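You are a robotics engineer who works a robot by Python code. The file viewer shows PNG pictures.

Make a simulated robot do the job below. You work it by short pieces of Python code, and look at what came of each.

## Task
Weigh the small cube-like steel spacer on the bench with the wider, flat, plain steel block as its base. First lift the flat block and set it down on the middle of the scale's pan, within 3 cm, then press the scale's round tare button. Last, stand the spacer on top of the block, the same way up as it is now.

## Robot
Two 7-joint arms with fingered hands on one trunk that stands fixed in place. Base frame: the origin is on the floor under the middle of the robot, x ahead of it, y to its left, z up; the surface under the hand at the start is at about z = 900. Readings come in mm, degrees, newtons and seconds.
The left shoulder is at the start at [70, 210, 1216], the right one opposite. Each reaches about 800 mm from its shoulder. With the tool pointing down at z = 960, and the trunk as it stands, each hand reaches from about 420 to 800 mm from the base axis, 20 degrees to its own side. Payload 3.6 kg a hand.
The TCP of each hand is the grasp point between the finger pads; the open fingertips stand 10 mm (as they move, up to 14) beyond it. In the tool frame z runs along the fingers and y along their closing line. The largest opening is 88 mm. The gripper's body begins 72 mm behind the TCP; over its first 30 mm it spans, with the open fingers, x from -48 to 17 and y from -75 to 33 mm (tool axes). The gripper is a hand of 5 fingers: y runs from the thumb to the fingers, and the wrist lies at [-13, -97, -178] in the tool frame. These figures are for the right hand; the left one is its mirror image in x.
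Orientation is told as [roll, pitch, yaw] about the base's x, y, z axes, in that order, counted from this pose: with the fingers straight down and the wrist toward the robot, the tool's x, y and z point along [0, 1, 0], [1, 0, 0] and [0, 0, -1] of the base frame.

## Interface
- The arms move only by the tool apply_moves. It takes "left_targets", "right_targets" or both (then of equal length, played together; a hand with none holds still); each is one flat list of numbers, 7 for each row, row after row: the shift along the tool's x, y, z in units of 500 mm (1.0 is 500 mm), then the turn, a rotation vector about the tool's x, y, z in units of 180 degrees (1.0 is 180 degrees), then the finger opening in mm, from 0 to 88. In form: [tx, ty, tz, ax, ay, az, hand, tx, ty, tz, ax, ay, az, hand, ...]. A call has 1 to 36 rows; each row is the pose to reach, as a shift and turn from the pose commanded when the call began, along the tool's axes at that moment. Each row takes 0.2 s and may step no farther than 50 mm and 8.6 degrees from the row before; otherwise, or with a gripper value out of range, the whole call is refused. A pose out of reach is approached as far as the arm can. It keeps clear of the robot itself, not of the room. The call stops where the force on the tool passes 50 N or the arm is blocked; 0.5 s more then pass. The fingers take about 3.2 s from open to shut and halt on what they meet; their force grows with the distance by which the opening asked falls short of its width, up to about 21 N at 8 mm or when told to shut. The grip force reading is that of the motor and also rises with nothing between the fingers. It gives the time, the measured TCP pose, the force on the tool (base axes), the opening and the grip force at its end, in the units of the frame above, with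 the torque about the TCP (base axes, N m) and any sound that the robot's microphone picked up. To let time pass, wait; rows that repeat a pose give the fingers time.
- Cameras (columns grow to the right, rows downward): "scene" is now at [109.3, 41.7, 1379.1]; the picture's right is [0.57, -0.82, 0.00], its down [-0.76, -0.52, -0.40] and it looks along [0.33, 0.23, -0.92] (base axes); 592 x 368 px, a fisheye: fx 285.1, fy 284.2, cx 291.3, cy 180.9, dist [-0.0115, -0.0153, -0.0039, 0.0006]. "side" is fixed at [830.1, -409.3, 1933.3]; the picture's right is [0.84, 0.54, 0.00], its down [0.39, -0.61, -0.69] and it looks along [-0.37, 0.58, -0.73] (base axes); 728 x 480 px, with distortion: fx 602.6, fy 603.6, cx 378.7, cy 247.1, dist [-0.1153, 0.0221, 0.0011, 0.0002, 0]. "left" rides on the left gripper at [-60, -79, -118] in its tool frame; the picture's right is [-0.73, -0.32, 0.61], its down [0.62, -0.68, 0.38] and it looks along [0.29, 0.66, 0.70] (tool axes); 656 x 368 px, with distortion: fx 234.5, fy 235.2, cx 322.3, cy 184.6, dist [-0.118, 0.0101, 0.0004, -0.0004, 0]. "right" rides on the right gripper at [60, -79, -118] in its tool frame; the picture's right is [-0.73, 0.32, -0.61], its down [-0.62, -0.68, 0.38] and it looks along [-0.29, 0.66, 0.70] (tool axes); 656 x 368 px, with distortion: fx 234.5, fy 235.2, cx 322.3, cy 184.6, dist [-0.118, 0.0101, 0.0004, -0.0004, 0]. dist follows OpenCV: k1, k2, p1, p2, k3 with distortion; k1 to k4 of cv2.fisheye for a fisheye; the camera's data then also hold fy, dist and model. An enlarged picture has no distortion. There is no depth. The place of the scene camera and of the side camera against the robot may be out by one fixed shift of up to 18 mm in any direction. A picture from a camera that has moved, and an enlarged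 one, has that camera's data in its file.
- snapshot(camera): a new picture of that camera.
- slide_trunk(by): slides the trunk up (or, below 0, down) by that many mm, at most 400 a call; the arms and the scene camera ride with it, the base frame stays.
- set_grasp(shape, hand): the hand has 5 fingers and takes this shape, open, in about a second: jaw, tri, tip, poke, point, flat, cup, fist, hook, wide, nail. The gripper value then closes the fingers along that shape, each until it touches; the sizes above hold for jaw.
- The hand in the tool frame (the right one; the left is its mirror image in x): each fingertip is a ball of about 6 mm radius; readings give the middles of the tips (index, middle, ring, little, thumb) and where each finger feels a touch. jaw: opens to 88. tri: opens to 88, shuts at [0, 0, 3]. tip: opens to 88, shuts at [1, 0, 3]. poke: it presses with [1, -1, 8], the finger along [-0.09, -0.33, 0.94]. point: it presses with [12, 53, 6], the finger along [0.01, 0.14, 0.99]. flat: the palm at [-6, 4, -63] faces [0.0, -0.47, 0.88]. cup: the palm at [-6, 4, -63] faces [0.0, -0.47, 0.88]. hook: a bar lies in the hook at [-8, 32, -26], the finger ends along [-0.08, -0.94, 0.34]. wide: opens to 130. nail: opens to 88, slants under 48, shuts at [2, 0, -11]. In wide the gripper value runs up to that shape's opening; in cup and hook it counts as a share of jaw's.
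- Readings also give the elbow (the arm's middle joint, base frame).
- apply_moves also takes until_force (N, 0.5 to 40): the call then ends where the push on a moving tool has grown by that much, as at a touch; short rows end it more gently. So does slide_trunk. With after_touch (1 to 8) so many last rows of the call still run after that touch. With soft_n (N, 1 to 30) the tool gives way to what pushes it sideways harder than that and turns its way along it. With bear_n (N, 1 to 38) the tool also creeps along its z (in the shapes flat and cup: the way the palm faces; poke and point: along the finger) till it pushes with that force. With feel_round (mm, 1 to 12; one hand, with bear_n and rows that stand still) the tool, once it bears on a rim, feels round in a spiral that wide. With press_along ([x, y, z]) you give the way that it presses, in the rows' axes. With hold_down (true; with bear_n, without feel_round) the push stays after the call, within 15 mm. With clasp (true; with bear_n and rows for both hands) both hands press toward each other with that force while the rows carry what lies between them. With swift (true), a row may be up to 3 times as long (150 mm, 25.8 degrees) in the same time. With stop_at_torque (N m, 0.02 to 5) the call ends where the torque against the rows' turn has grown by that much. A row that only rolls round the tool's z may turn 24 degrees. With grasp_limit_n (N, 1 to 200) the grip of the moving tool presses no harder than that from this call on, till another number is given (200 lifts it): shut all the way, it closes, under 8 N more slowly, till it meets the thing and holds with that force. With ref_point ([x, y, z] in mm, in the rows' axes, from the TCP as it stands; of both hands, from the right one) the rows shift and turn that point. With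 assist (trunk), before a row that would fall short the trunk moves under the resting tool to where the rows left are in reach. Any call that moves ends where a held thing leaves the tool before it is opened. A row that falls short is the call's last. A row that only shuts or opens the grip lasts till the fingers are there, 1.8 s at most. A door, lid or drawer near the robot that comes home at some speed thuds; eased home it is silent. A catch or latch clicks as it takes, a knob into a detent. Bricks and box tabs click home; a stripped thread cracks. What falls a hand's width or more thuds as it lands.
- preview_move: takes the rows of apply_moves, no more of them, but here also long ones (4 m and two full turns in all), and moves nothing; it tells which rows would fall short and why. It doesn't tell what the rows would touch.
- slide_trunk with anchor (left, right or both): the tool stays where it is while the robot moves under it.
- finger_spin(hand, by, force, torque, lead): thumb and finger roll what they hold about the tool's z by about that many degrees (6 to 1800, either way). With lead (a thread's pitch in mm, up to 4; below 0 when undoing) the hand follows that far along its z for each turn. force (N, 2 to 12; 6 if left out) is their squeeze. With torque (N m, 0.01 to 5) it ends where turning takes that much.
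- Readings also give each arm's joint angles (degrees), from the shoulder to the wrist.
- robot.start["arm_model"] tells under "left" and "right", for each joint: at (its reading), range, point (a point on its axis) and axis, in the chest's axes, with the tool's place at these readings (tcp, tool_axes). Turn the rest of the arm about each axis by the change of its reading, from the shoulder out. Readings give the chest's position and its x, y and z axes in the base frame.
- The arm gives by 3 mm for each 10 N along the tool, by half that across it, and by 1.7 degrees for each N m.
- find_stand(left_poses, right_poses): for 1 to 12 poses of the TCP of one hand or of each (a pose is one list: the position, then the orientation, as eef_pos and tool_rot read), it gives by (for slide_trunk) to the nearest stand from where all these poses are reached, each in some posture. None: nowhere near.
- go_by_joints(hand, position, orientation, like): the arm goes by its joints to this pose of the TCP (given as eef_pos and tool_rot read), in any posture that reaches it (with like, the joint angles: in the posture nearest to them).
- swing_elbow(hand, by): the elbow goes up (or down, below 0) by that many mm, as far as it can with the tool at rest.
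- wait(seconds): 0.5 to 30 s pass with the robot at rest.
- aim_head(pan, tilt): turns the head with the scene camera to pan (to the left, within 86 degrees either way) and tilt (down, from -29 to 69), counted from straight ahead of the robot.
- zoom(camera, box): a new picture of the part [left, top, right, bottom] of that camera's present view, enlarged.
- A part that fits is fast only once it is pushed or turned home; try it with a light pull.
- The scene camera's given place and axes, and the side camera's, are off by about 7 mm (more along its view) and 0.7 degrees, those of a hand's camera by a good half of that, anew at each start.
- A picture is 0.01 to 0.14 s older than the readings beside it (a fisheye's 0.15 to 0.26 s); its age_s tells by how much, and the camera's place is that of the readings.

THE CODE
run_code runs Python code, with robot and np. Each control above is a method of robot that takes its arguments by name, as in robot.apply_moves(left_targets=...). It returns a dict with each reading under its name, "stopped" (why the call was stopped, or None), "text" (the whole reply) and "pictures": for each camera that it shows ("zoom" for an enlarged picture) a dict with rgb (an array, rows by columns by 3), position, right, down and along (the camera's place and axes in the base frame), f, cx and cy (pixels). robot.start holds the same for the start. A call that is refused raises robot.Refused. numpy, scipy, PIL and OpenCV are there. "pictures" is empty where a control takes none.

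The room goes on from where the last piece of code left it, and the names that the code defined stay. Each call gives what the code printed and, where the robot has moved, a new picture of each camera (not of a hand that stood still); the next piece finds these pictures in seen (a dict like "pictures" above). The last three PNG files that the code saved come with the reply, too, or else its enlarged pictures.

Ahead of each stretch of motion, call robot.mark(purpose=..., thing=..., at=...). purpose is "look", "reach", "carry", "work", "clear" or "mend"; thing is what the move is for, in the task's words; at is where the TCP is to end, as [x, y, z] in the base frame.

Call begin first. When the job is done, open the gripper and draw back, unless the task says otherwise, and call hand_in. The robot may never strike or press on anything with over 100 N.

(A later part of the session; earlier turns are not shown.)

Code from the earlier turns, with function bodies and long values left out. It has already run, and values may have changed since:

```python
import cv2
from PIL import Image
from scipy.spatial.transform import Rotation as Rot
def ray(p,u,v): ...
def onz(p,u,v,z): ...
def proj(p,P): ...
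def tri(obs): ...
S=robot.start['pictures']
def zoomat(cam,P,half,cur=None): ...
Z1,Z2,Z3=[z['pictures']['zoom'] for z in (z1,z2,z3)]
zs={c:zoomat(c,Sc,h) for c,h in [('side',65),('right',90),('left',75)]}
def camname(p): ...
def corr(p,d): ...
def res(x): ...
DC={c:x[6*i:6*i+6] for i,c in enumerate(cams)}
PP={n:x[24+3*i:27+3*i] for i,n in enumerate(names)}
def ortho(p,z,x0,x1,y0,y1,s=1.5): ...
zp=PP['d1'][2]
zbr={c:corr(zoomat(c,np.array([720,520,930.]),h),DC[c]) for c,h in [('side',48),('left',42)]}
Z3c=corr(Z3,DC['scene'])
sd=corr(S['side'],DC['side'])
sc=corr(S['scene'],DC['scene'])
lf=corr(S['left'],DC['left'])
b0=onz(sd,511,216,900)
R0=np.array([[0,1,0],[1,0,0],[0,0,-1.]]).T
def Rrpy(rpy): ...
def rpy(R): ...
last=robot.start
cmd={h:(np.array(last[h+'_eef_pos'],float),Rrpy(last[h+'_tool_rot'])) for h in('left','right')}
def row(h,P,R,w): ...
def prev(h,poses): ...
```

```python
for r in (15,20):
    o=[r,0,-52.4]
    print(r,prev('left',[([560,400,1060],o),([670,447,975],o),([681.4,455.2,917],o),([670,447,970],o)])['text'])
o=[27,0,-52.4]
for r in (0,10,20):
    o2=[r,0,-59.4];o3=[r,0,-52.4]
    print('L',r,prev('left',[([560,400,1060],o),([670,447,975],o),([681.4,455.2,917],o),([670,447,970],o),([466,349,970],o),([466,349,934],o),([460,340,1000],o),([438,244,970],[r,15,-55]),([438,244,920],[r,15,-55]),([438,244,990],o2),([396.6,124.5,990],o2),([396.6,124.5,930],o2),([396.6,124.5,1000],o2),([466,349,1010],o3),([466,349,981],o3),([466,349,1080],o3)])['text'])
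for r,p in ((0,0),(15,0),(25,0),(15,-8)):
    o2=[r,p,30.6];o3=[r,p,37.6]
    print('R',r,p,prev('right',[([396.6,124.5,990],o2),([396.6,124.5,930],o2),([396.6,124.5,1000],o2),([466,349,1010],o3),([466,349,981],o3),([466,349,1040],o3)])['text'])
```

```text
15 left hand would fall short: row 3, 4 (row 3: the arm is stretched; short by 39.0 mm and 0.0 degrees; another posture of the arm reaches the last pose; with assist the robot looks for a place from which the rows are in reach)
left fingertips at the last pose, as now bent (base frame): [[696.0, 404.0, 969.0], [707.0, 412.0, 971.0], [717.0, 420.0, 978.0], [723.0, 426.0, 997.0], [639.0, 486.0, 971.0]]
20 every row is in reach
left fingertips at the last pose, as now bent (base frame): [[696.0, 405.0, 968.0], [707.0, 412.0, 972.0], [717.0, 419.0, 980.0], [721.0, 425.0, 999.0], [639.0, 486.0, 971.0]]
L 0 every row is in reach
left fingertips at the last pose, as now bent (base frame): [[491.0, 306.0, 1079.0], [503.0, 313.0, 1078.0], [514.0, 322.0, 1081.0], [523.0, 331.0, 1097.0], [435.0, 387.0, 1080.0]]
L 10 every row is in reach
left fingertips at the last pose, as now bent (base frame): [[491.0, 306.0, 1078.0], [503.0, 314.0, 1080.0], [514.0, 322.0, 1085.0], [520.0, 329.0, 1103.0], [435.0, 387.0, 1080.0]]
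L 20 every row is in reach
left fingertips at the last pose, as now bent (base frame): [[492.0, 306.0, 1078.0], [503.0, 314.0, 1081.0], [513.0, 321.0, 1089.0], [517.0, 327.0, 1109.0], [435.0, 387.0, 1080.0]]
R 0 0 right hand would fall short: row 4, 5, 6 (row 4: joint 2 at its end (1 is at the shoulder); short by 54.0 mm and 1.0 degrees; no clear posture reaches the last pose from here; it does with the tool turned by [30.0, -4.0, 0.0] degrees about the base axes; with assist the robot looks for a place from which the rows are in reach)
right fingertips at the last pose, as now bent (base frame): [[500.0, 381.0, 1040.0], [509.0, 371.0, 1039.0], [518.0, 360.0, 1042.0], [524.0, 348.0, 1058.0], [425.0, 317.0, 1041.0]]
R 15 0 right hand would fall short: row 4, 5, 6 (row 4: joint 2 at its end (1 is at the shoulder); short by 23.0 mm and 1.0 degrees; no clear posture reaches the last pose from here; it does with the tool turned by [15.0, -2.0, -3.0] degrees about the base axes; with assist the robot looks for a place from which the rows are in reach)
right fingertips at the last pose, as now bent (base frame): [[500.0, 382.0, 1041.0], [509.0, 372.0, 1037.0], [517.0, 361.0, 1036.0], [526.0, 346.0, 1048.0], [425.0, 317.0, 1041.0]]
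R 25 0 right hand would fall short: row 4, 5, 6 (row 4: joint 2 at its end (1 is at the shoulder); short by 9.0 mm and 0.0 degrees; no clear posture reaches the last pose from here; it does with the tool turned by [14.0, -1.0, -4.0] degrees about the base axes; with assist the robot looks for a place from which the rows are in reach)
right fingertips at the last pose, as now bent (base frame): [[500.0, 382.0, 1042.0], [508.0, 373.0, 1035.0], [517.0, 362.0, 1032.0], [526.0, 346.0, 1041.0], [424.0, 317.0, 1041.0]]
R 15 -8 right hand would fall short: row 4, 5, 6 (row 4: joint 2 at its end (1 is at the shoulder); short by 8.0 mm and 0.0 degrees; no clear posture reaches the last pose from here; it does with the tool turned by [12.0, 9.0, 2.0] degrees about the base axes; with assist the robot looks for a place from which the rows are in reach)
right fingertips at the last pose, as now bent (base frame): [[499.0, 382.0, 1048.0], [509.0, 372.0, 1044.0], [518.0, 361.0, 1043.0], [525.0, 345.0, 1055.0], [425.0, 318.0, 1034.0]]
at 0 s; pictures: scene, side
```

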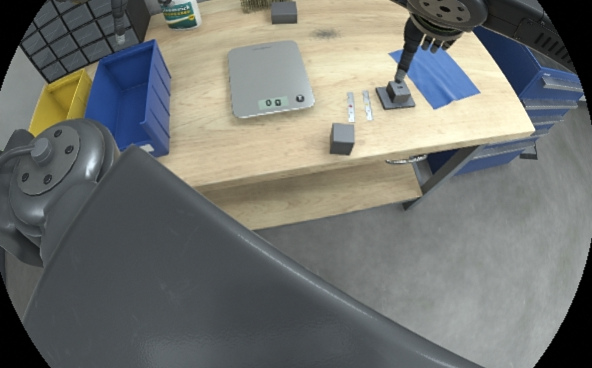

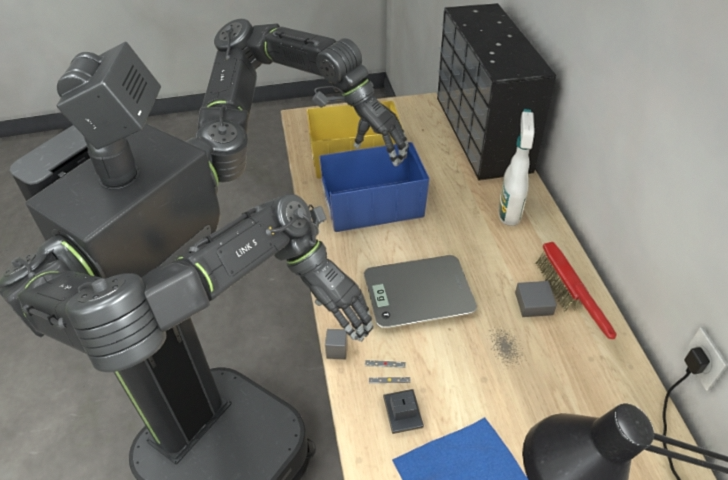

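```python
from scipy.ndimage import gaussian_filter1d
wid={'left':88.,'right':88.}
def plan(h,wps,vmax=42,amax=7.0,n=None,blend=25,ease=(True,True)):
    # wps: list of (P, rpy or R, width); smooth path with rounded corners
    Ps=[cmd[h][0]]+[np.array(w[0],float) for w in wps]
    Rs=[cmd[h][1]]+[Rrpy(w[1]) if np.size(w[1])==3 else w[1] for w in wps]
    Ws=[wid[h]]+[w[2] for w in wps]
    s=[0]
    for i in range(len(wps)):
        a=np.degrees(Rot.from_matrix(Rs[i].T@Rs[i+1]).magnitude())
        s.append(s[-1]+max(np.linalg.norm(Ps[i+1]-Ps[i])/vmax,a/amax,1e-3))
    s=np.array(s);N=1000;g=np.linspace(0,s[-1],N)
    V=np.array([[*P,*Rot.from_matrix(Rs[0].T@R).as_rotvec(),w] for P,R,w in zip(Ps,Rs,Ws)])
    D=np.stack([np.interp(g,s,V[:,k]) for k in range(7)],1)
    sg=max(blend/2/vmax/s[-1]*N,1e-3)
    E=np.concatenate([2*D[0]-D[:0:-1],D,2*D[-1]-D[-2::-1]])
    D=gaussian_filter1d(E,min(sg,200),axis=0)[N-1:2*N-1]
    ramp=2.0
    if n is None: n=int(np.ceil(s[-1]+ramp/2*sum(ease)))
    t=np.linspace(0,n,2001);v=np.ones_like(t)
    if ease[0]: v=np.minimum(v,t/ramp)
    if ease[1]: v=np.minimum(v,(n-t)/ramp)
    c=np.cumsum(v);c=c/c[-1]*s[-1];si=np.interp(np.arange(1,n+1),t,c)
    out=np.stack([np.interp(si,g,D[:,k]) for k in range(7)],1);out[-1]=V[-1]
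    return [(o[:3],Rs[0]@Rot.from_rotvec(o[3:6]).as_matrix(),float(np.clip(o[6],0,88))) for o in out]
def rowsof(h,pl): return [float(v) for P,R,w in pl for v in row(h,P,R,w)]
def show(r,hs=('left',)):
    for l in r['text'].split('\n'):
        if not any(l.startswith(o+'_') for o in {'left','right'}-set(hs)) and not l.startswith(('chest axes','head pan')): print(l)
def go(plans,**kw):
    global last
    r=robot.apply_moves(**{h+'_targets':rowsof(h,pl) for h,pl in plans.items()},**kw);last=r
    for h,pl in plans.items():
        Pm=np.array(r[h+'_eef_pos'],float);wid[h]=pl[-1][2]
        if r['stopped'] or np.linalg.norm(Pm-pl[-1][0])>8: cmd[h]=(Pm,Rrpy(r[h+'_tool_rot']));print('!! resync',h,r['stopped'])
        else: cmd[h]=(pl[-1][0].copy(),pl[-1][1])
    show(r,tuple(plans));return r
ub=np.array([np.cos(np.radians(37.6)),np.sin(np.radians(37.6)),0])
oB=[26,0,-52.4];Bc=np.array([684.6,457.6,917.])
G=Bc-4*ub
pre=G-25*ub+[0,0,65]
pl=plan('left',[([560,405,1075],[22,0,-44],88),(pre,oB,88)],blend=80)
print(len(pl),robot.preview_move(left_targets=rowsof('left',pl))['text'])
robot.mark(purpose='reach',thing='flat steel block',at=G.tolist())
r=go({'left':pl})
```

```text
13 every row is in reach
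left fingertips at the last pose, as now bent (base frame): [[688.0, 398.0, 980.0], [699.0, 405.0, 985.0], [708.0, 412.0, 994.0], [710.0, 416.0, 1014.0], [631.0, 479.0, 983.0]]
time: 4.0
left_eef_pos: [662.1, 439.5, 982.6]
left_tool_rot: [26.0, 0.1, -52.3]
left_contact_force: [-0.1, -0.2, 0.9]
left_ft_torque: [-0.03, 0.0, 0.0]
left_width: 87.6
left_grip_force: 0.0
left_shape: jaw
left_fingertips: [[-5.3, 49.5, 2.1], [9.3, 49.6, 2.6], [23.1, 49.9, 0.1], [35.8, 48.2, -16.9], [-0.3, -49.8, 0.3]]
left_joint angles: [63.8, 54.5, -55.0, 59.5, 89.8, -53.0, -67.4]
left_elbow: [255.4, 446.3, 1141.7]
left joints allow a turn about the tool's z of: [30.0, -110.0]
trunk travel left (down, up): [-752.0, 188.0]
chest position: [4.0, 2.5, 1216.0]
at 4 s; pictures: scene, left, side
```

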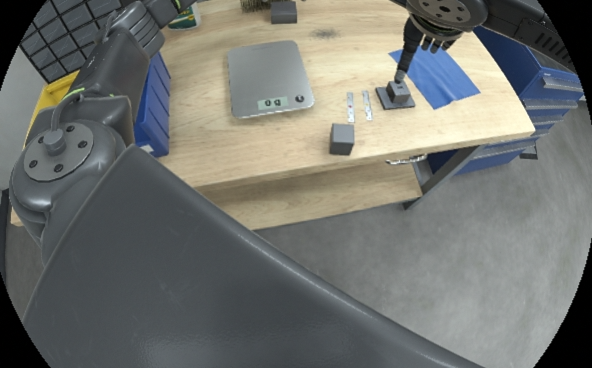

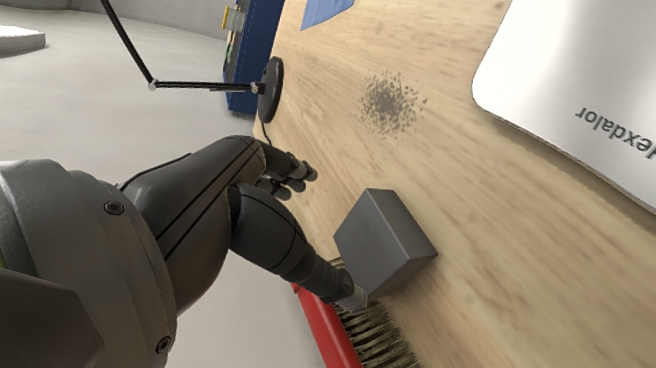

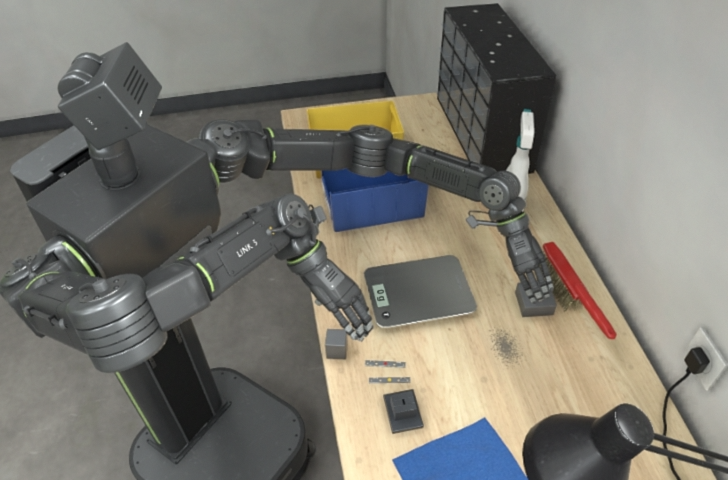

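```python
def overlay(p,polys,fn):
    im=p['rgb'].copy()
    for P in polys:
        uv=proj(p,np.array(P))
        for q in uv: cv2.circle(im,(int(round(q[0])),int(round(q[1]))),3,(0,255,0),1)
    Image.fromarray(im).save(fn)
zl=corr(zoomat('left',Bc,70,seen),DC['left'])
overlay(zl,[[PP[k] for k in('bA','bB','bC','bD','bAb','bBb')]],'o1.png')
def tips(r,h='left'): return np.array(r[h+'_eef_pos'])+np.array(r[h+'_fingertips'])@Rrpy(r[h+'_tool_rot']).T
zd=corr(zoomat('side',Bc+[0,0,40],45,seen),DC['side'])
overlay(zd,[tips(last),[PP[k] for k in('bA','bB','bC','bD','bAb','bBb')]],'o2.png')
zd=corr(zoomat('scene',Bc+[0,0,30],45,seen),DC['scene'])
overlay(zd,[tips(last),[PP[k] for k in('bA','bB','bC','bD','bAb','bBb')]],'o3.png')
```

```text
at 4 s; pictures: o1.png, o2.png, o3.png
```

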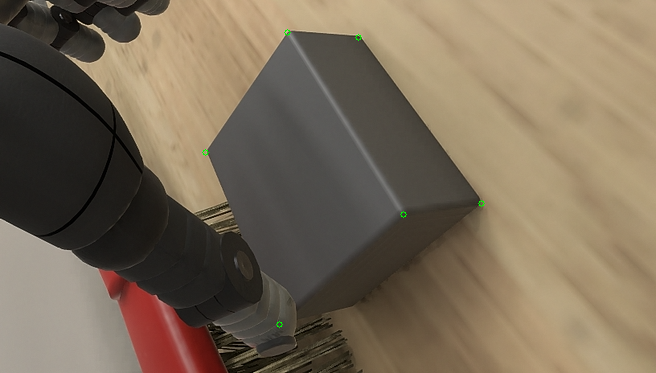

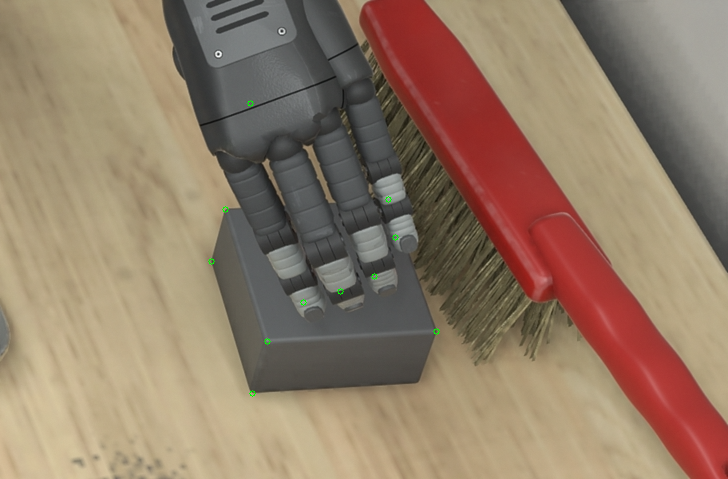

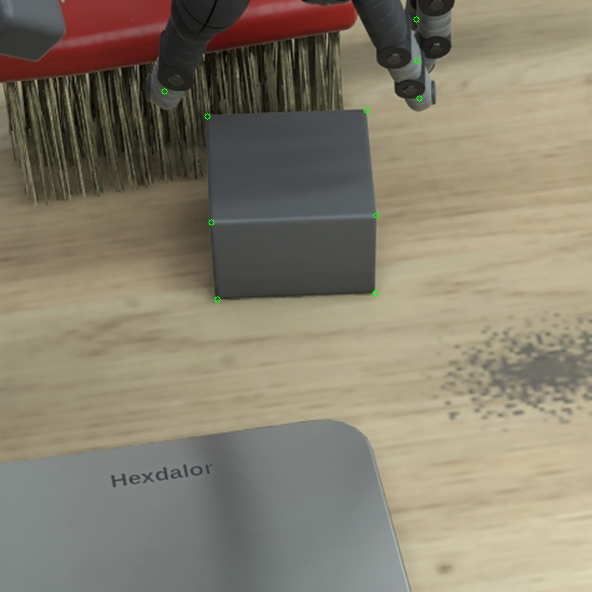

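```python
G=Bc-4*ub+[0,0,-0.5]
pl=plan('left',[(G,oB,88)],vmax=18)
r=go({'left':pl})
print(tips(r))
if not r['stopped'] and np.linalg.norm(np.array(r['left_eef_pos'])-G)<3 and np.linalg.norm(r['left_contact_force'])<4:
    r=go({'left':[(G,Rrpy(oB),55)]*2})
    print(tips(r))
```

```text
time: 5.5
left_eef_pos: [680.4, 456.3, 917.9]
left_tool_rot: [26.0, -0.1, -52.4]
left_contact_force: [0.1, 0.5, 1.2]
left_ft_torque: [-0.01, 0.03, -0.03]
left_width: 87.9
left_grip_force: 0.1
left_shape: jaw
left_fingertips: [[-4.3, 49.5, 1.9], [9.3, 49.6, 2.6], [23.1, 49.9, 0.1], [35.8, 48.2, -16.9], [-0.7, -51.0, 0.7]]
left_touch: [[-7.8, 33.9, -23.2], -, -, -, [-3.0, -36.0, -19.3]]
left_joint angles: [62.4, 43.9, -51.5, 37.8, 94.0, -50.6, -85.1]
left_elbow: [288.4, 402.8, 1123.3]
left joints allow a turn about the tool's z of: [10.0, -20.0]
trunk travel left (down, up): [-752.0, 188.0]
chest position: [3.9, 2.3, 1216.1]
[[708.2 415.2 914.4]
 [718.2 422.8 919.7]
 [727.3 429.5 928. ]
 [729.4 433.3 948.9]
 [649.  496.5 916.9]]
time: 7.0
left_eef_pos: [680.8, 457.9, 917.3]
left_tool_rot: [26.0, 0.0, -52.4]
left_contact_force: [-1.6, 2.0, 1.1]
left_mean force: [-1.05, 1.23, 1.22]
left_ft_torque: [0.05, 0.04, -0.07]
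left_width: 70.5
left_grip_force: 21.1
left_shape: jaw
left_fingertips: [[-4.9, 38.7, 3.8], [9.3, 39.5, 2.7], [22.8, 39.1, -0.3], [36.0, 39.2, -12.0], [0.2, -40.0, 3.2]]
left_touch: [[-6.6, 34.9, -21.6], [8.4, 34.8, 3.5], [23.5, 34.7, 0.7], -, [-2.0, -35.4, -19.6]]
left_joint angles: [62.4, 43.9, -51.6, 37.7, 93.9, -50.6, -85.2]
left_elbow: [288.4, 402.8, 1123.3]
left joints allow a turn about the tool's z of: [10.0, -20.0]
trunk travel left (down, up): [-752.0, 188.0]
chest position: [3.6, 2.8, 1216.0]
[[702.2 425.6 911.7]
 [712.5 432.4 919. ]
 [720.8 439.3 927.6]
 [726.2 443.4 943.9]
 [657.6 490.6 914.5]]
at 7 s; pictures: scene, left, side
```

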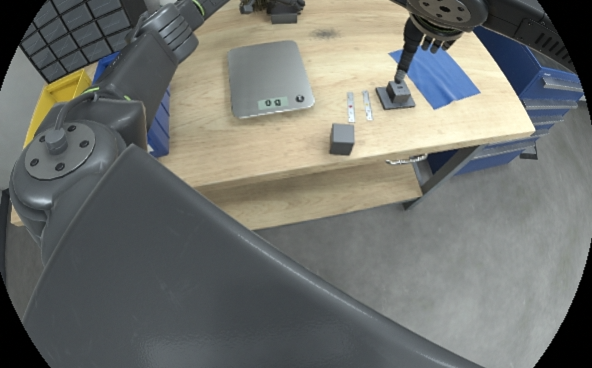

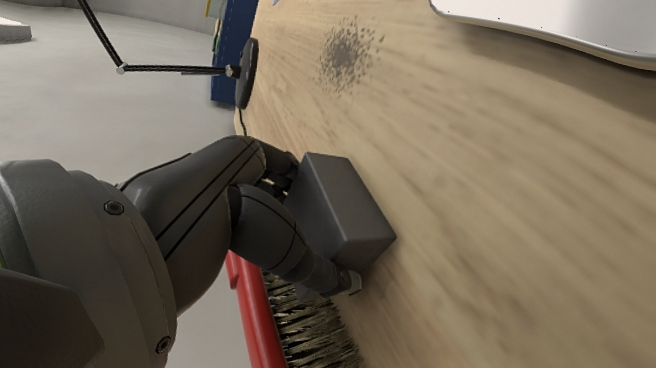

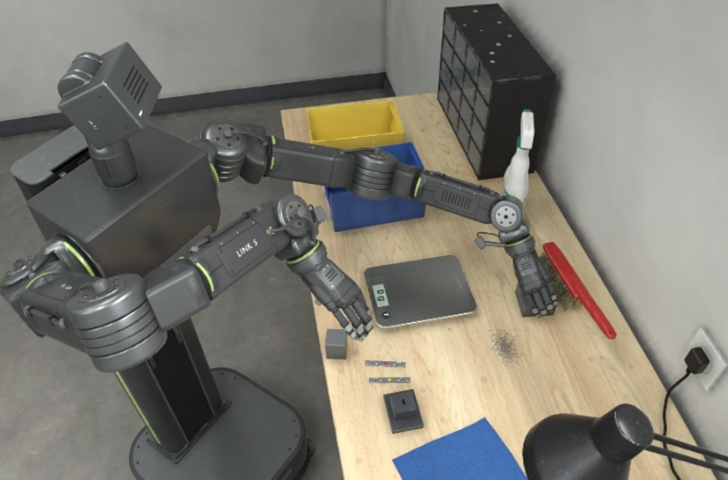

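```python
Pan=np.array([465.5,348,917.])
Pgrip=np.array(r['left_eef_pos']);Rgrip=Rrpy(r['left_tool_rot'])
blk_tool=(np.array([PP[k] for k in('bA','bB','bC','bD','bAb','bBb')])-Pgrip)@Rgrip
GP=Pan-4*ub+[0,0,16.5]
robot.mark(purpose='carry',thing='flat steel block',at=GP.tolist())
pl=plan('left',[(G+[0,0,20]-2*ub,oB,55),(G+[0,0,45]-12*ub,oB,55)],vmax=12,blend=15)
r=go({'left':pl})
def blk(r): return np.array(r['left_eef_pos'])+blk_tool@Rrpy(r['left_tool_rot']).T
for i,(c,h) in enumerate([('left',80),('side',45),('scene',45)]):
    z=corr(zoomat(c,blk(r).mean(0),h,r['pictures']),DC[c]);overlay(z,[blk(r)],f'o{i+1}.png')
```

```text
time: 9.5
left_eef_pos: [671.8, 446.7, 962.4]
left_tool_rot: [26.0, 0.0, -52.4]
left_contact_force: [0.3, 0.2, -12.9]
left_ft_torque: [-0.01, -0.01, -0.01]
left_width: 70.9
left_grip_force: 20.4
left_shape: jaw
left_fingertips: [[-4.6, 40.5, 3.7], [9.3, 39.5, 2.7], [22.8, 39.1, -0.3], [36.0, 39.2, -12.0], [-0.1, -38.9, 3.3]]
left_touch: [[-6.9, 35.2, -20.6], [9.1, 34.9, 3.1], [23.1, 36.2, 0.6], -, [-1.6, -35.1, -19.3]]
left_joint angles: [63.3, 51.6, -54.5, 53.6, 91.0, -52.0, -72.2]
left_elbow: [262.8, 438.8, 1136.8]
left joints allow a turn about the tool's z of: [20.0, -30.0]
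trunk travel left (down, up): [-752.0, 188.0]
chest position: [6.2, 3.3, 1214.7]
at 9 s; pictures: scene, left, side, o1.png, o2.png, o3.png
```

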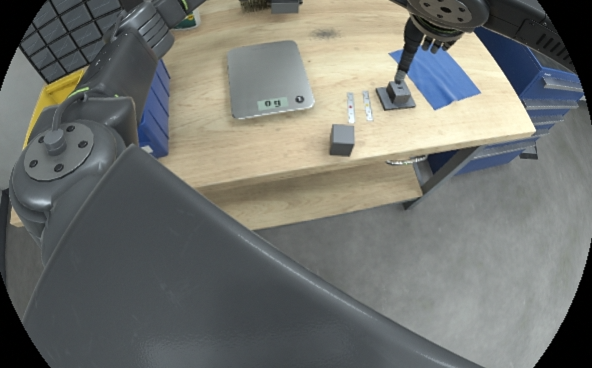

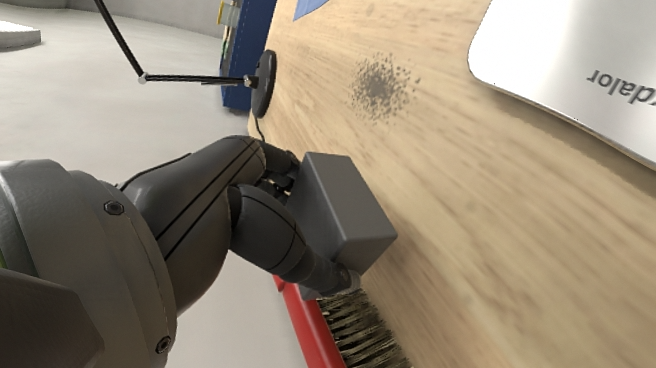

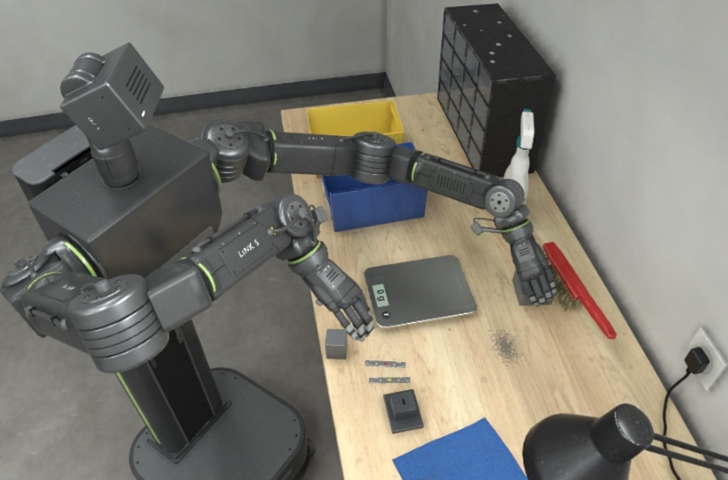

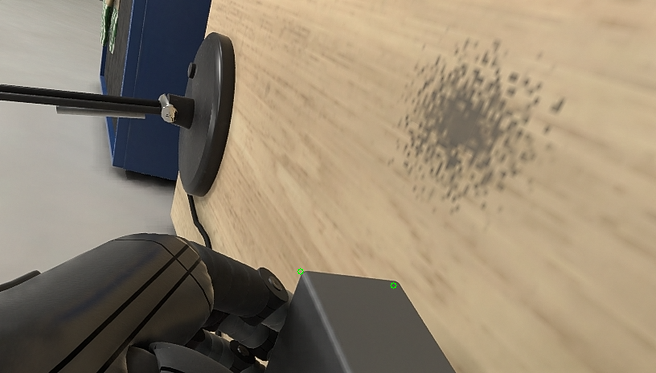

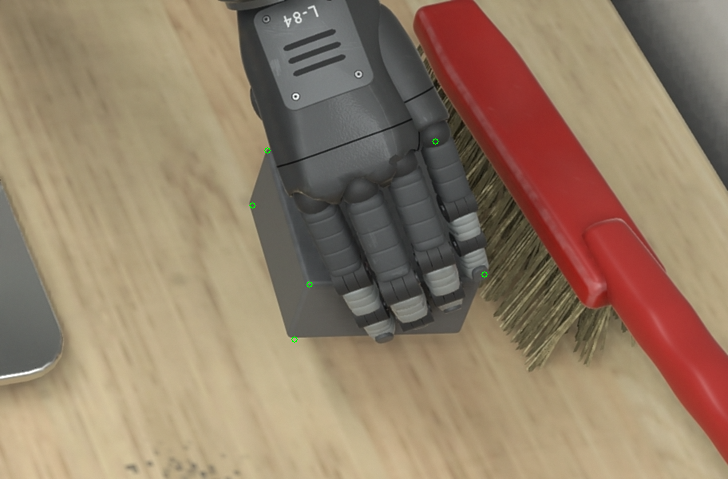

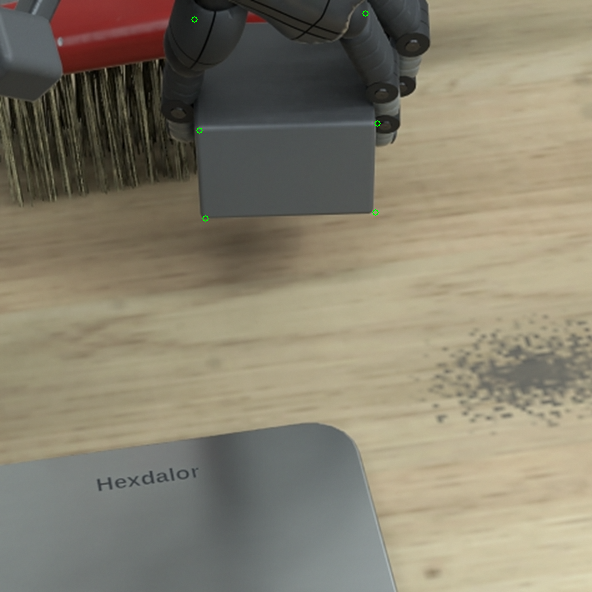

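```python
AM=robot.start['arm_model']
def fk(h,q,chest=np.array([3.,2.5,1216.])):
    m=AM[h];R=np.eye(3);t=np.zeros(3);pts=[];ax=[]
    for i in range(7):
        p=np.array(m['point'][i]);a=np.array(m['axis'][i])
        pts.append(R@p+t+chest);ax.append(R@a)
        Ri=Rot.from_rotvec(a*np.radians(q[i]-m['at'][i])).as_matrix()
        t=t+R@(p-Ri@p);R=R@Ri
    return R@np.array(m['tcp'])+t+chest,R@np.array(m['tool_axes']).T,np.array(pts),np.array(ax)
def simul(h,q,pl):
    q=np.array(q,float);out=[]
    for P,Rt,w in pl:
        for it in range(40):
            p,R,pts,ax=fk(h,q)
            e=np.r_[(P-p)/1000,Rot.from_matrix(Rt@R.T).as_rotvec()]
            J=np.array([np.r_[np.cross(a,p-o)/1000,a] for a,o in zip(ax,pts)]).T
            q+=np.degrees(np.linalg.pinv(J)@e)*0.25
        out.append((q.copy(),fk(h,q)[2]))
    return out
print(fk('left',r['left_joint angles'])[0],fk('left',r['left_joint angles'])[2][3])
# check on the first move
sv=dict(cmd);cmd['left']=(np.array(robot.start['left_eef_pos']),Rrpy(robot.start['left_tool_rot']))
o=simul('left',robot.start['left_joint angles'],plan('left',[([560,405,1075],[22,0,-44],88),(pre,oB,88)],blend=80));print(o[-1][0],o[-1][1][3]);cmd=sv
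pl=plan('left',[(GP+[0,0,35]+25*ub,oB,55),(GP+[0,0,9],oB,55)],vmax=30,blend=30)
for q,p in simul('left',r['left_joint angles'],pl): print(q,p[3],p[5])
```

```text
[667.8 445.2 969.6] [ 265.8  436.6 1138.4]
[ 64.5  54.  -56.9  57.9  91.4 -52.2 -68.6] [ 258.8  444.8 1145.5]
[ 62.4  51.6 -54.4  53.4  91.5 -51.5 -72.6] [ 264.8  436.5 1135.4] [ 553.8  481.1 1127.1]
[ 59.5  56.4 -55.   63.1  90.3 -49.7 -66.5] [ 243.4  453.1 1135.2] [ 535.2  472.6 1127.8]
[ 56.3  61.9 -55.6  73.8  88.6 -47.2 -59.6] [ 218.2  470.3 1139. ] [ 510.5  461.2 1128.7]
[ 53.6  66.9 -56.2  83.   86.7 -44.9 -53.3] [ 195.6  483.7 1145.8] [ 485.8  449.9 1129.6]
[ 51.3  71.6 -56.8  91.3  84.4 -42.5 -47.3] [ 174.8  494.3 1154.7] [ 461.1  438.6 1130.5]
[ 49.2  76.  -57.4  99.   81.6 -40.2 -41.4] [ 155.7  502.7 1165.2] [ 436.3  427.2 1131.4]
[ 47.4  80.3 -58.  106.1  78.3 -38.  -35.4] [ 137.8  509.  1176.9] [ 411.6  415.9 1132.4]
[ 45.7  84.2 -58.8 112.7  74.3 -35.9 -29.2] [ 121.6  513.6 1189.1] [ 387.2  404.5 1132.7]
[ 43.7  86.9 -60.1 117.9  68.7 -33.5 -22.6] [ 110.5  515.8 1197.2] [ 366.3  393.1 1125.5]
[ 41.9  87.6 -61.5 120.4  62.7 -31.6 -17.2] [ 107.2  516.3 1197.9] [ 354.2  384.5 1112.7]
[ 41.2  87.7 -62.  121.1  60.5 -31.  -15.2] [ 106.6  516.3 1197.6] [ 350.4  381.7 1107.9]
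at 9 s; pictures: none, as the robot has not moved
```

```python
r=go({'left':pl})
print(blk(r))
if not r['stopped'] and r['left_contact_force'][2]<-10:
    P0=cmd['left'][0]
    r=go({'left':[(P0-[0,0,d],Rrpy(oB),55) for d in (2.5,5,7,8.5,10,11,12,13,14,15)]},until_force=9)
    print(blk(r))
for i,(c,h) in enumerate([('right',110),('side',65),('scene',60)]):
    z=corr(zoomat(c,Pan,h,S),DC[c]);overlay(z,[blk(r)],f'o{i+1}.png')
```

```text
time: 12.1
left_eef_pos: [461.8, 344.2, 943.6]
left_tool_rot: [26.0, 0.1, -52.3]
left_contact_force: [0.3, 0.2, -11.8]
left_ft_torque: [-0.01, -0.01, -0.01]
left_width: 71.0
left_grip_force: 20.8
left_shape: jaw
left_fingertips: [[-4.6, 40.5, 3.7], [10.1, 38.9, 4.0], [22.8, 39.1, -0.3], [36.0, 39.2, -12.0], [-1.1, -38.9, 2.6]]
left_touch: [[-7.7, 35.3, -20.9], [9.7, 35.3, 2.9], [23.1, 34.9, 0.3], -, [-2.0, -35.3, -17.7]]
left_joint angles: [43.0, 88.4, -63.1, 122.5, 59.6, -31.6, -13.8]
left_elbow: [100.4, 517.9, 1200.7]
left joints allow a turn about the tool's z of: [150.0, 0.0]
trunk travel left (down, up): [-752.0, 188.0]
chest position: [3.7, 3.3, 1214.0]
[[417.4 350.3 960.2]
 [459.6 295.7 960.4]
 [513.9 337.6 960.5]
 [471.8 392.1 960.3]
 [417.5 350.4 926.3]
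 [459.7 295.6 926.3]]
!! resync left stopped in row 7 (left hand): the force on the tool changed by as much as was asked; the commanded pose now lies on the row's line, as far along as the tool got
time: 14.0
left_eef_pos: [461.4, 345.1, 937.4]
left_tool_rot: [26.1, -0.2, -52.4]
left_contact_force: [-1.4, -1.3, -10.1]
left_ft_torque: [-0.04, -0.14, -0.02]
left_width: 72.1
left_grip_force: 20.7
left_shape: jaw
left_fingertips: [[-5.9, 40.9, 3.2], [9.0, 38.3, 2.4], [23.4, 38.8, 1.4], [36.0, 39.2, -12.0], [-0.1, -39.2, 3.1]]
left_touch: [[-7.5, 35.0, -20.1], [9.3, 35.7, 2.8], [22.8, 34.8, 0.9], -, [-0.8, -34.9, -17.6]]
left_joint angles: [42.3, 88.2, -63.5, 122.1, 58.4, -30.6, -13.2]
left_elbow: [105.1, 517.9, 1197.8]
left joints allow a turn about the tool's z of: [150.0, 0.0]
trunk travel left (down, up): [-751.0, 189.0]
chest position: [3.2, 3.0, 1213.8]
stopped in row 7 (left hand): the force on the tool changed by as much as was asked; the commanded pose now lies on the row's line, as far along as the tool got
[[417.  351.3 953.8]
 [459.  296.6 954.4]
 [513.4 338.4 954.5]
 [471.4 393.  954. ]
 [417.2 351.4 919.9]
 [459.2 296.5 920.3]]
at 14 s; pictures: scene, left, side, o1.png, o2.png, o3.png
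```

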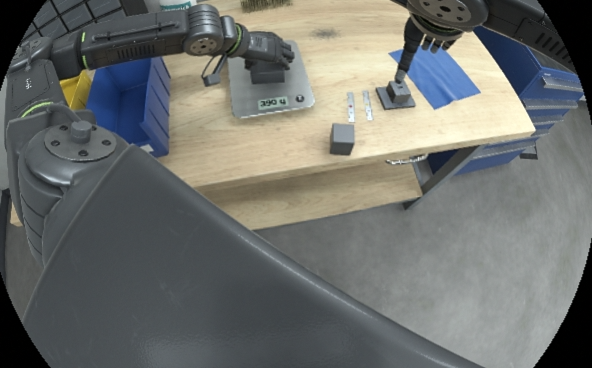

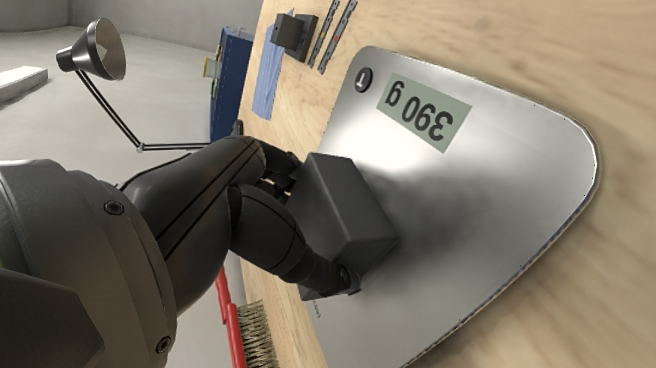

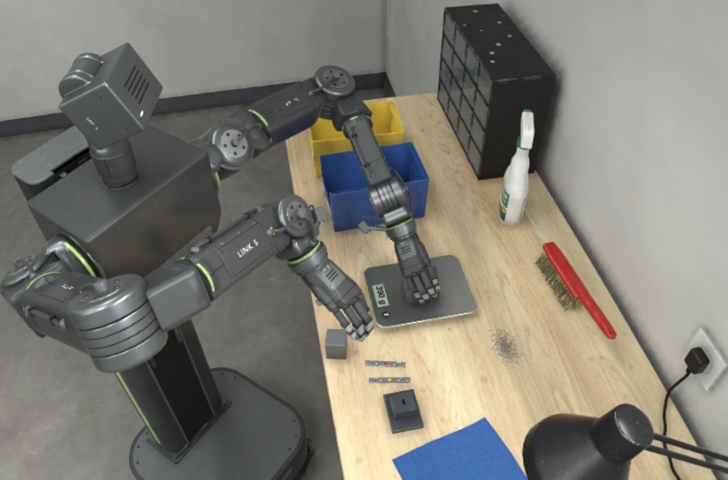

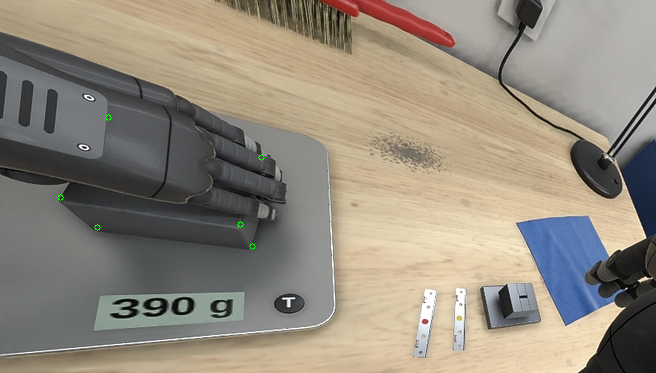

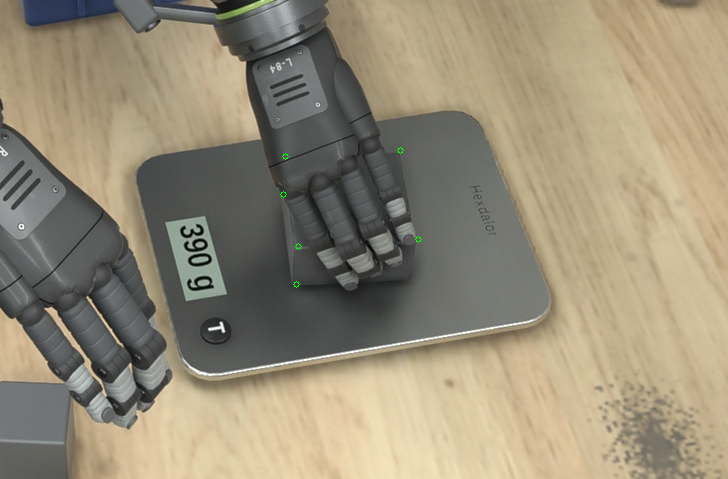

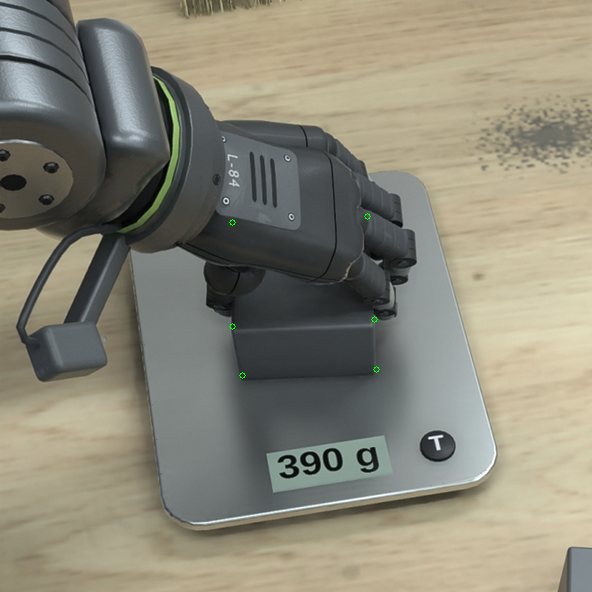

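```python
rt=corr(S['right'],DC['right'])
lamp=tri([(rt,482,42),(sd,580,455),(seen['left'],100,50)]);print('lamp head',lamp)
cmd['left']=(np.array([P0[0],P0[1],937.4]),Rrpy(oB))
Pd=cmd['left'][0]-[0,0,2.2]
r=go({'left':[(Pd,Rrpy(oB),55)]+[(Pd,Rrpy(oB),88)]*2})
```

```text
lamp head (array([ 874.5,  -20.5, 1249.5]), [2.8, 0.4, 2.6])
time: 16.1
left_eef_pos: [460.8, 342.7, 934.9]
left_tool_rot: [26.0, 0.1, -52.3]
left_contact_force: [-0.8, 1.6, 1.3]
left_mean force: [-1.51, 0.96, 0.81]
left_ft_torque: [0.0, -0.03, 0.02]
left_width: 83.5
left_grip_force: 0.1
left_shape: jaw
left_fingertips: [[-4.6, 50.2, 2.3], [9.3, 49.6, 4.3], [22.6, 50.1, 1.0], [36.2, 48.1, -16.6], [0.4, -51.3, 0.0]]
left_touch: [-, -, -, -, [-2.9, -34.8, -21.6]]
left_joint angles: [42.0, 87.7, -63.6, 121.8, 57.9, -30.7, -13.1]
left_elbow: [105.2, 518.4, 1198.4]
left joints allow a turn about the tool's z of: [150.0, 0.0]
trunk travel left (down, up): [-751.0, 189.0]
chest position: [1.0, 2.3, 1215.6]
at 16 s; pictures: scene, left, side
```

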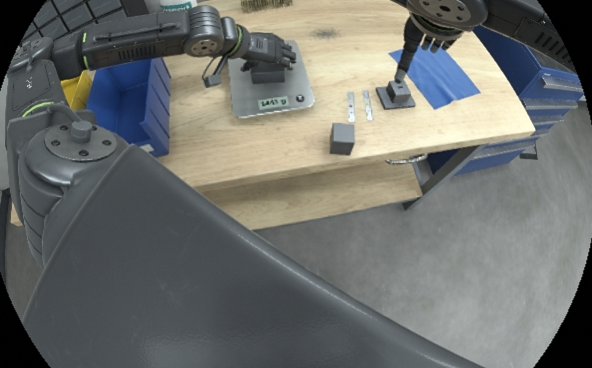

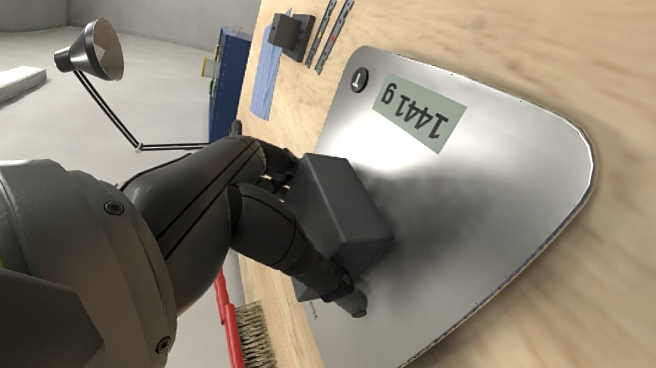

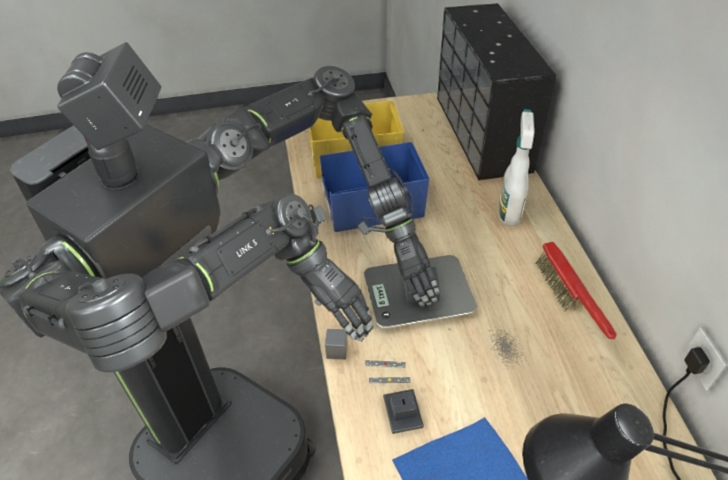

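```python
T=PP['T'].copy();oT=[15,0,-55]
RT=Rrpy(oT)
hov=T+[-4,0,62]
pl=plan('left',[(Pd+[-6,-3,52],oB,88),(hov,oT,88)],vmax=24,blend=20)
plr=plan('right',[([455,-115,1125],[0,0,0],88)],n=len(pl))
print(len(pl),robot.preview_move(left_targets=rowsof('left',pl),right_targets=rowsof('right',plr))['text'])
for P,R,w in pl: print(P)
robot.mark(purpose='reach',thing="scale's tare button",at=(T+[0,0,8]).tolist())
r=go({'left':pl,'right':plr})
if not r['stopped']:
    r=robot.set_grasp(shape='poke',hand='left');last=r;show(r);print(tips(r))
```

```text
9 every row is in reach
left fingertips at the last pose, as now bent (base frame): [[458.0, 199.0, 976.0], [470.0, 207.0, 978.0], [480.0, 215.0, 985.0], [486.0, 221.0, 1004.0], [403.0, 285.0, 980.0]]
right fingertips at the last pose, as now bent (base frame): [[502.0, -111.0, 1124.0], [503.0, -125.0, 1123.0], [503.0, -139.0, 1126.0], [501.0, -152.0, 1142.0], [403.0, -116.0, 1125.0]]
[461.7 345.2 940.7]
[459.8 344.3 957. ]
[457.2 342.  977.7]
[453.3 329.  985.9]
[448.4 308.  984.9]
[443.6 286.6 983.5]
[438.7 265.3 982. ]
[435.  249.2 980.9]
[433.8 243.9 980.6]
time: 19.2
left_eef_pos: [432.3, 242.8, 978.1]
left_tool_rot: [15.2, 0.0, -54.8]
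left_contact_force: [0.2, -0.6, -0.5]
left_ft_torque: [0.0, -0.04, 0.02]
left_width: 80.4
left_grip_force: 0.0
left_shape: jaw
left_fingertips: [[-4.6, 50.2, 2.3], [9.3, 49.6, 4.3], [22.6, 50.1, 1.0], [36.2, 48.1, -16.6], [-0.1, -49.6, 0.9]]
left_joint angles: [47.5, 79.8, -57.8, 131.9, 65.9, -49.2, -4.8]
left_elbow: [136.1, 510.3, 1169.2]
right_eef_pos: [455.3, -115.6, 1126.9]
right_tool_rot: [0.0, 0.1, 0.0]
right_contact_force: [-0.1, 0.1, -0.3]
right_ft_torque: [0.02, 0.0, 0.01]
right_width: 87.9
right_grip_force: 0.1
right_shape: jaw
right_fingertips: [[5.4, 49.1, 1.9], [-8.9, 50.5, 3.1], [-22.6, 50.2, -0.7], [-35.9, 48.2, -15.8], [0.0, -50.2, 1.2]]
right_joint angles: [136.3, 40.8, -121.6, 128.7, 79.1, -65.8, 88.3]
right_elbow: [250.5, -392.2, 1383.6]
left joints allow a turn about the tool's z of: [170.0, -50.0]
right joints allow a turn about the tool's z of: [90.0, -130.0]
trunk travel left (down, up): [-751.0, 189.0]
chest position: [3.6, 0.3, 1215.4]
time: 21.0
left_eef_pos: [432.2, 242.7, 978.2]
left_tool_rot: [15.2, -0.1, -55.0]
left_contact_force: [-0.8, -0.5, 0.6]
left_ft_torque: [-0.01, 0.02, 0.0]
left_width: 0.0
left_grip_force: 0.1
left_shape: poke
left_fingertips: [[-1.8, 3.9, 3.5], [7.8, -3.1, -37.7], [21.3, -5.8, -40.8], [33.4, -7.1, -46.5], [-9.4, 1.3, -33.4]]
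left_joint angles: [47.5, 79.8, -57.8, 132.0, 65.9, -49.1, -4.8]
left_elbow: [137.3, 508.6, 1174.2]
trunk travel left (down, up): [-751.0, 189.0]
chest position: [3.5, 0.3, 1215.4]
[[ 433.8  239.   974.4]
 [ 428.5  243.9 1016.6]
 [ 436.9  253.2 1023.1]
 [ 444.5  260.1 1031.8]
 [ 418.3  231.5 1008. ]]
at 21 s; pictures: scene, right, left, side
```

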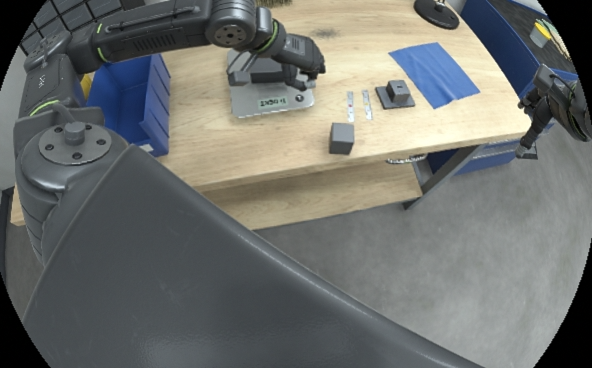

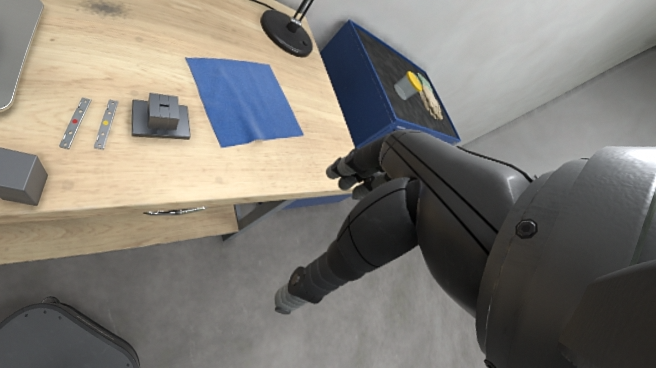

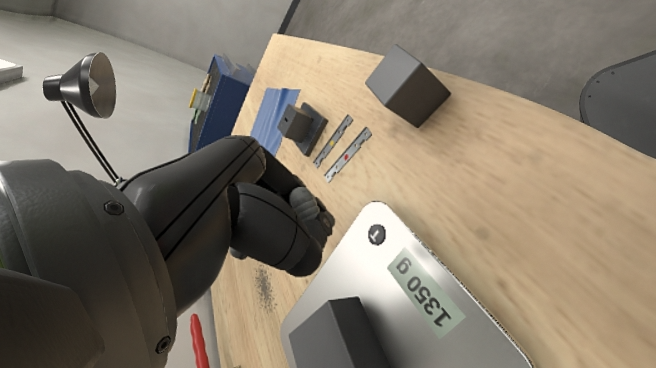

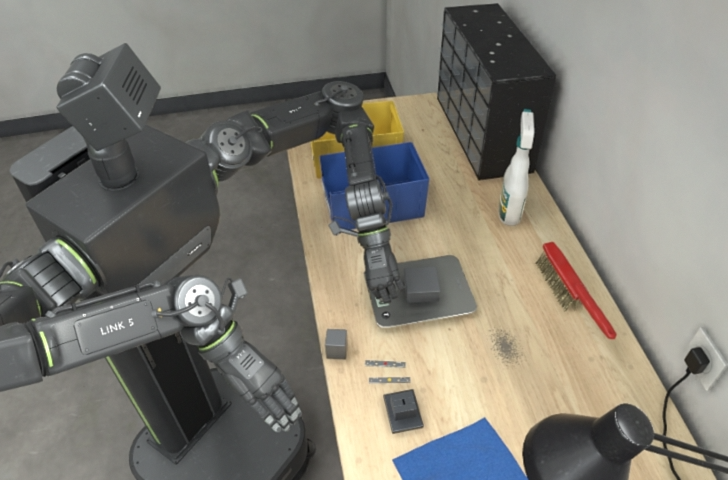

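```python
# hand-camera correction, carried along in the tool frame
Rl0=Rrpy(robot.start['left_tool_rot'])
def DL(r): 
    M=Rrpy(r['left_tool_rot'])@Rl0.T; return np.r_[M@DC['left'][:3],M@DC['left'][3:]]
zl=corr(robot.zoom(camera='left',box=[280,30,480,270])['pictures']['zoom'],DL(last))
overlay(zl,[[PP[k] for k in('T','d1','d2','d3','d4','cA','cB','cC','cD','cAb','red')],tips(last)[:1]],'o1.png')
zd=corr(zoomat('side',Pan,65,S),DC['side'])
Image.fromarray(ortho(zd,952,380,550,260,430,4)).save('o2.png')
z=corr(zoomat('scene',T+[0,0,25],35,seen),DC['scene']);overlay(z,[[T],tips(last)[:1]],'o3.png')
```

```text
at 21 s; pictures: o1.png, o2.png, o3.png
```

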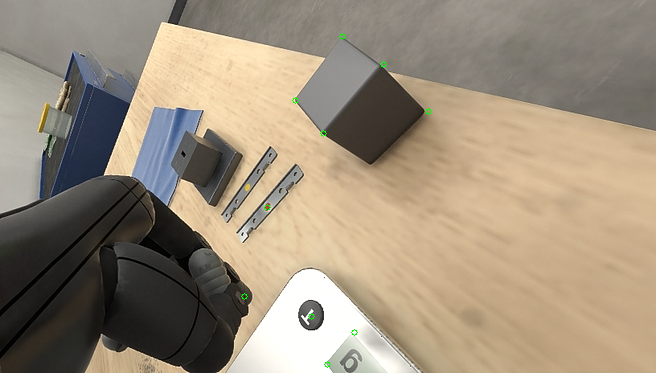

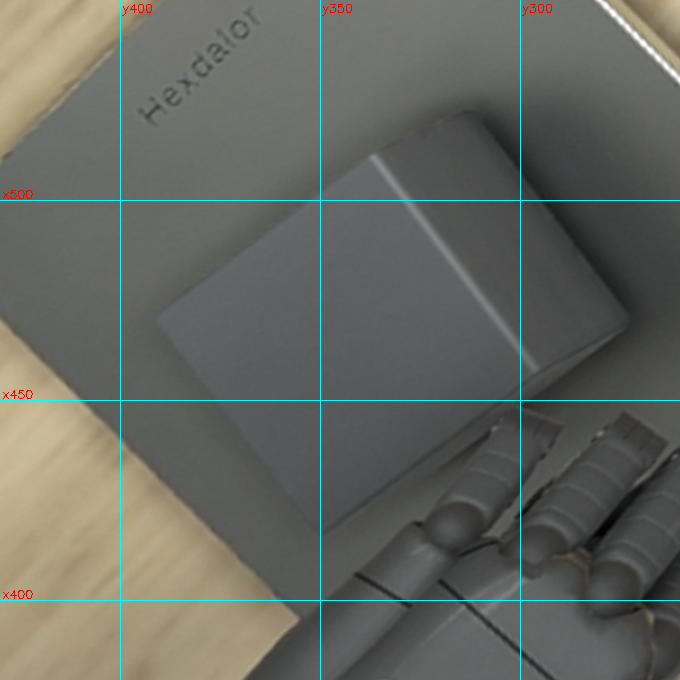

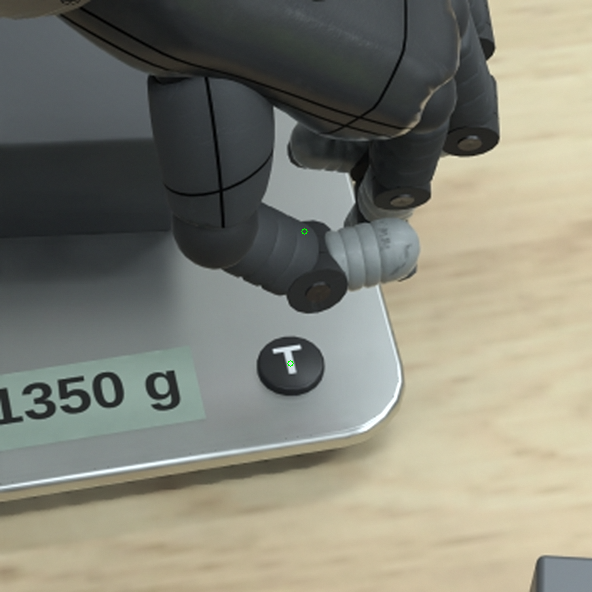

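```python
cmd['left']=(np.array(last['left_eef_pos']),cmd['left'][1])
off=RT@np.array(last['left_fingertips'][0])
Ptouch=T+[0,0,6]-off
r=go({'left':plan('left',[(Ptouch+[0,0,8],oT,88)],vmax=20)})
print(tips(r))
e=T[:2]-tips(r)[0][:2];print(e)
if not r['stopped'] and np.linalg.norm(e)<4:
    robot.mark(purpose='work',thing="scale's tare button",at=(Ptouch-[0,0,1.5]).tolist())
    P0=cmd['left'][0]+[e[0],e[1],0]
    ds=[2.5,4.5,6,7,8,9,10,11,12,13,14]
    pl=[(P0-[0,0,d],RT,88) for d in ds]+[(P0-[0,0,ds[-1]-u],RT,88) for u in (5,20)]
    r=go({'left':pl},until_force=4,after_touch=2)
    print(tips(r))
    z=zoomat('scene',T+[-20,20,10],40,r['pictures'])
```

```text
time: 22.4
left_eef_pos: [437.5, 249.7, 937.5]
left_tool_rot: [15.2, -0.1, -55.0]
left_contact_force: [-0.1, 0.8, 1.1]
left_ft_torque: [0.0, -0.04, -0.01]
left_width: 0.0
left_grip_force: 0.1
left_shape: poke
left_fingertips: [[-2.3, 0.1, 3.3], [8.5, -3.2, -39.5], [21.5, -5.8, -47.1], [32.6, -7.1, -51.2], [-5.0, -1.5, -32.8]]
left_joint angles: [43.1, 78.1, -60.5, 128.1, 60.9, -44.0, -5.8]
left_elbow: [140.2, 505.5, 1160.3]
left joints allow a turn about the tool's z of: [190.0, -60.0]
trunk travel left (down, up): [-751.0, 189.0]
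chest position: [3.6, 0.3, 1215.4]
[[436.5 248.8 933.7]
 [433.9 251.1 977.8]
 [441.  259.3 988.6]
 [448.1 265.9 995.4]
 [425.6 243.3 967.8]]
[ 1.4 -4.9]
at 22 s; pictures: scene, left, side
```

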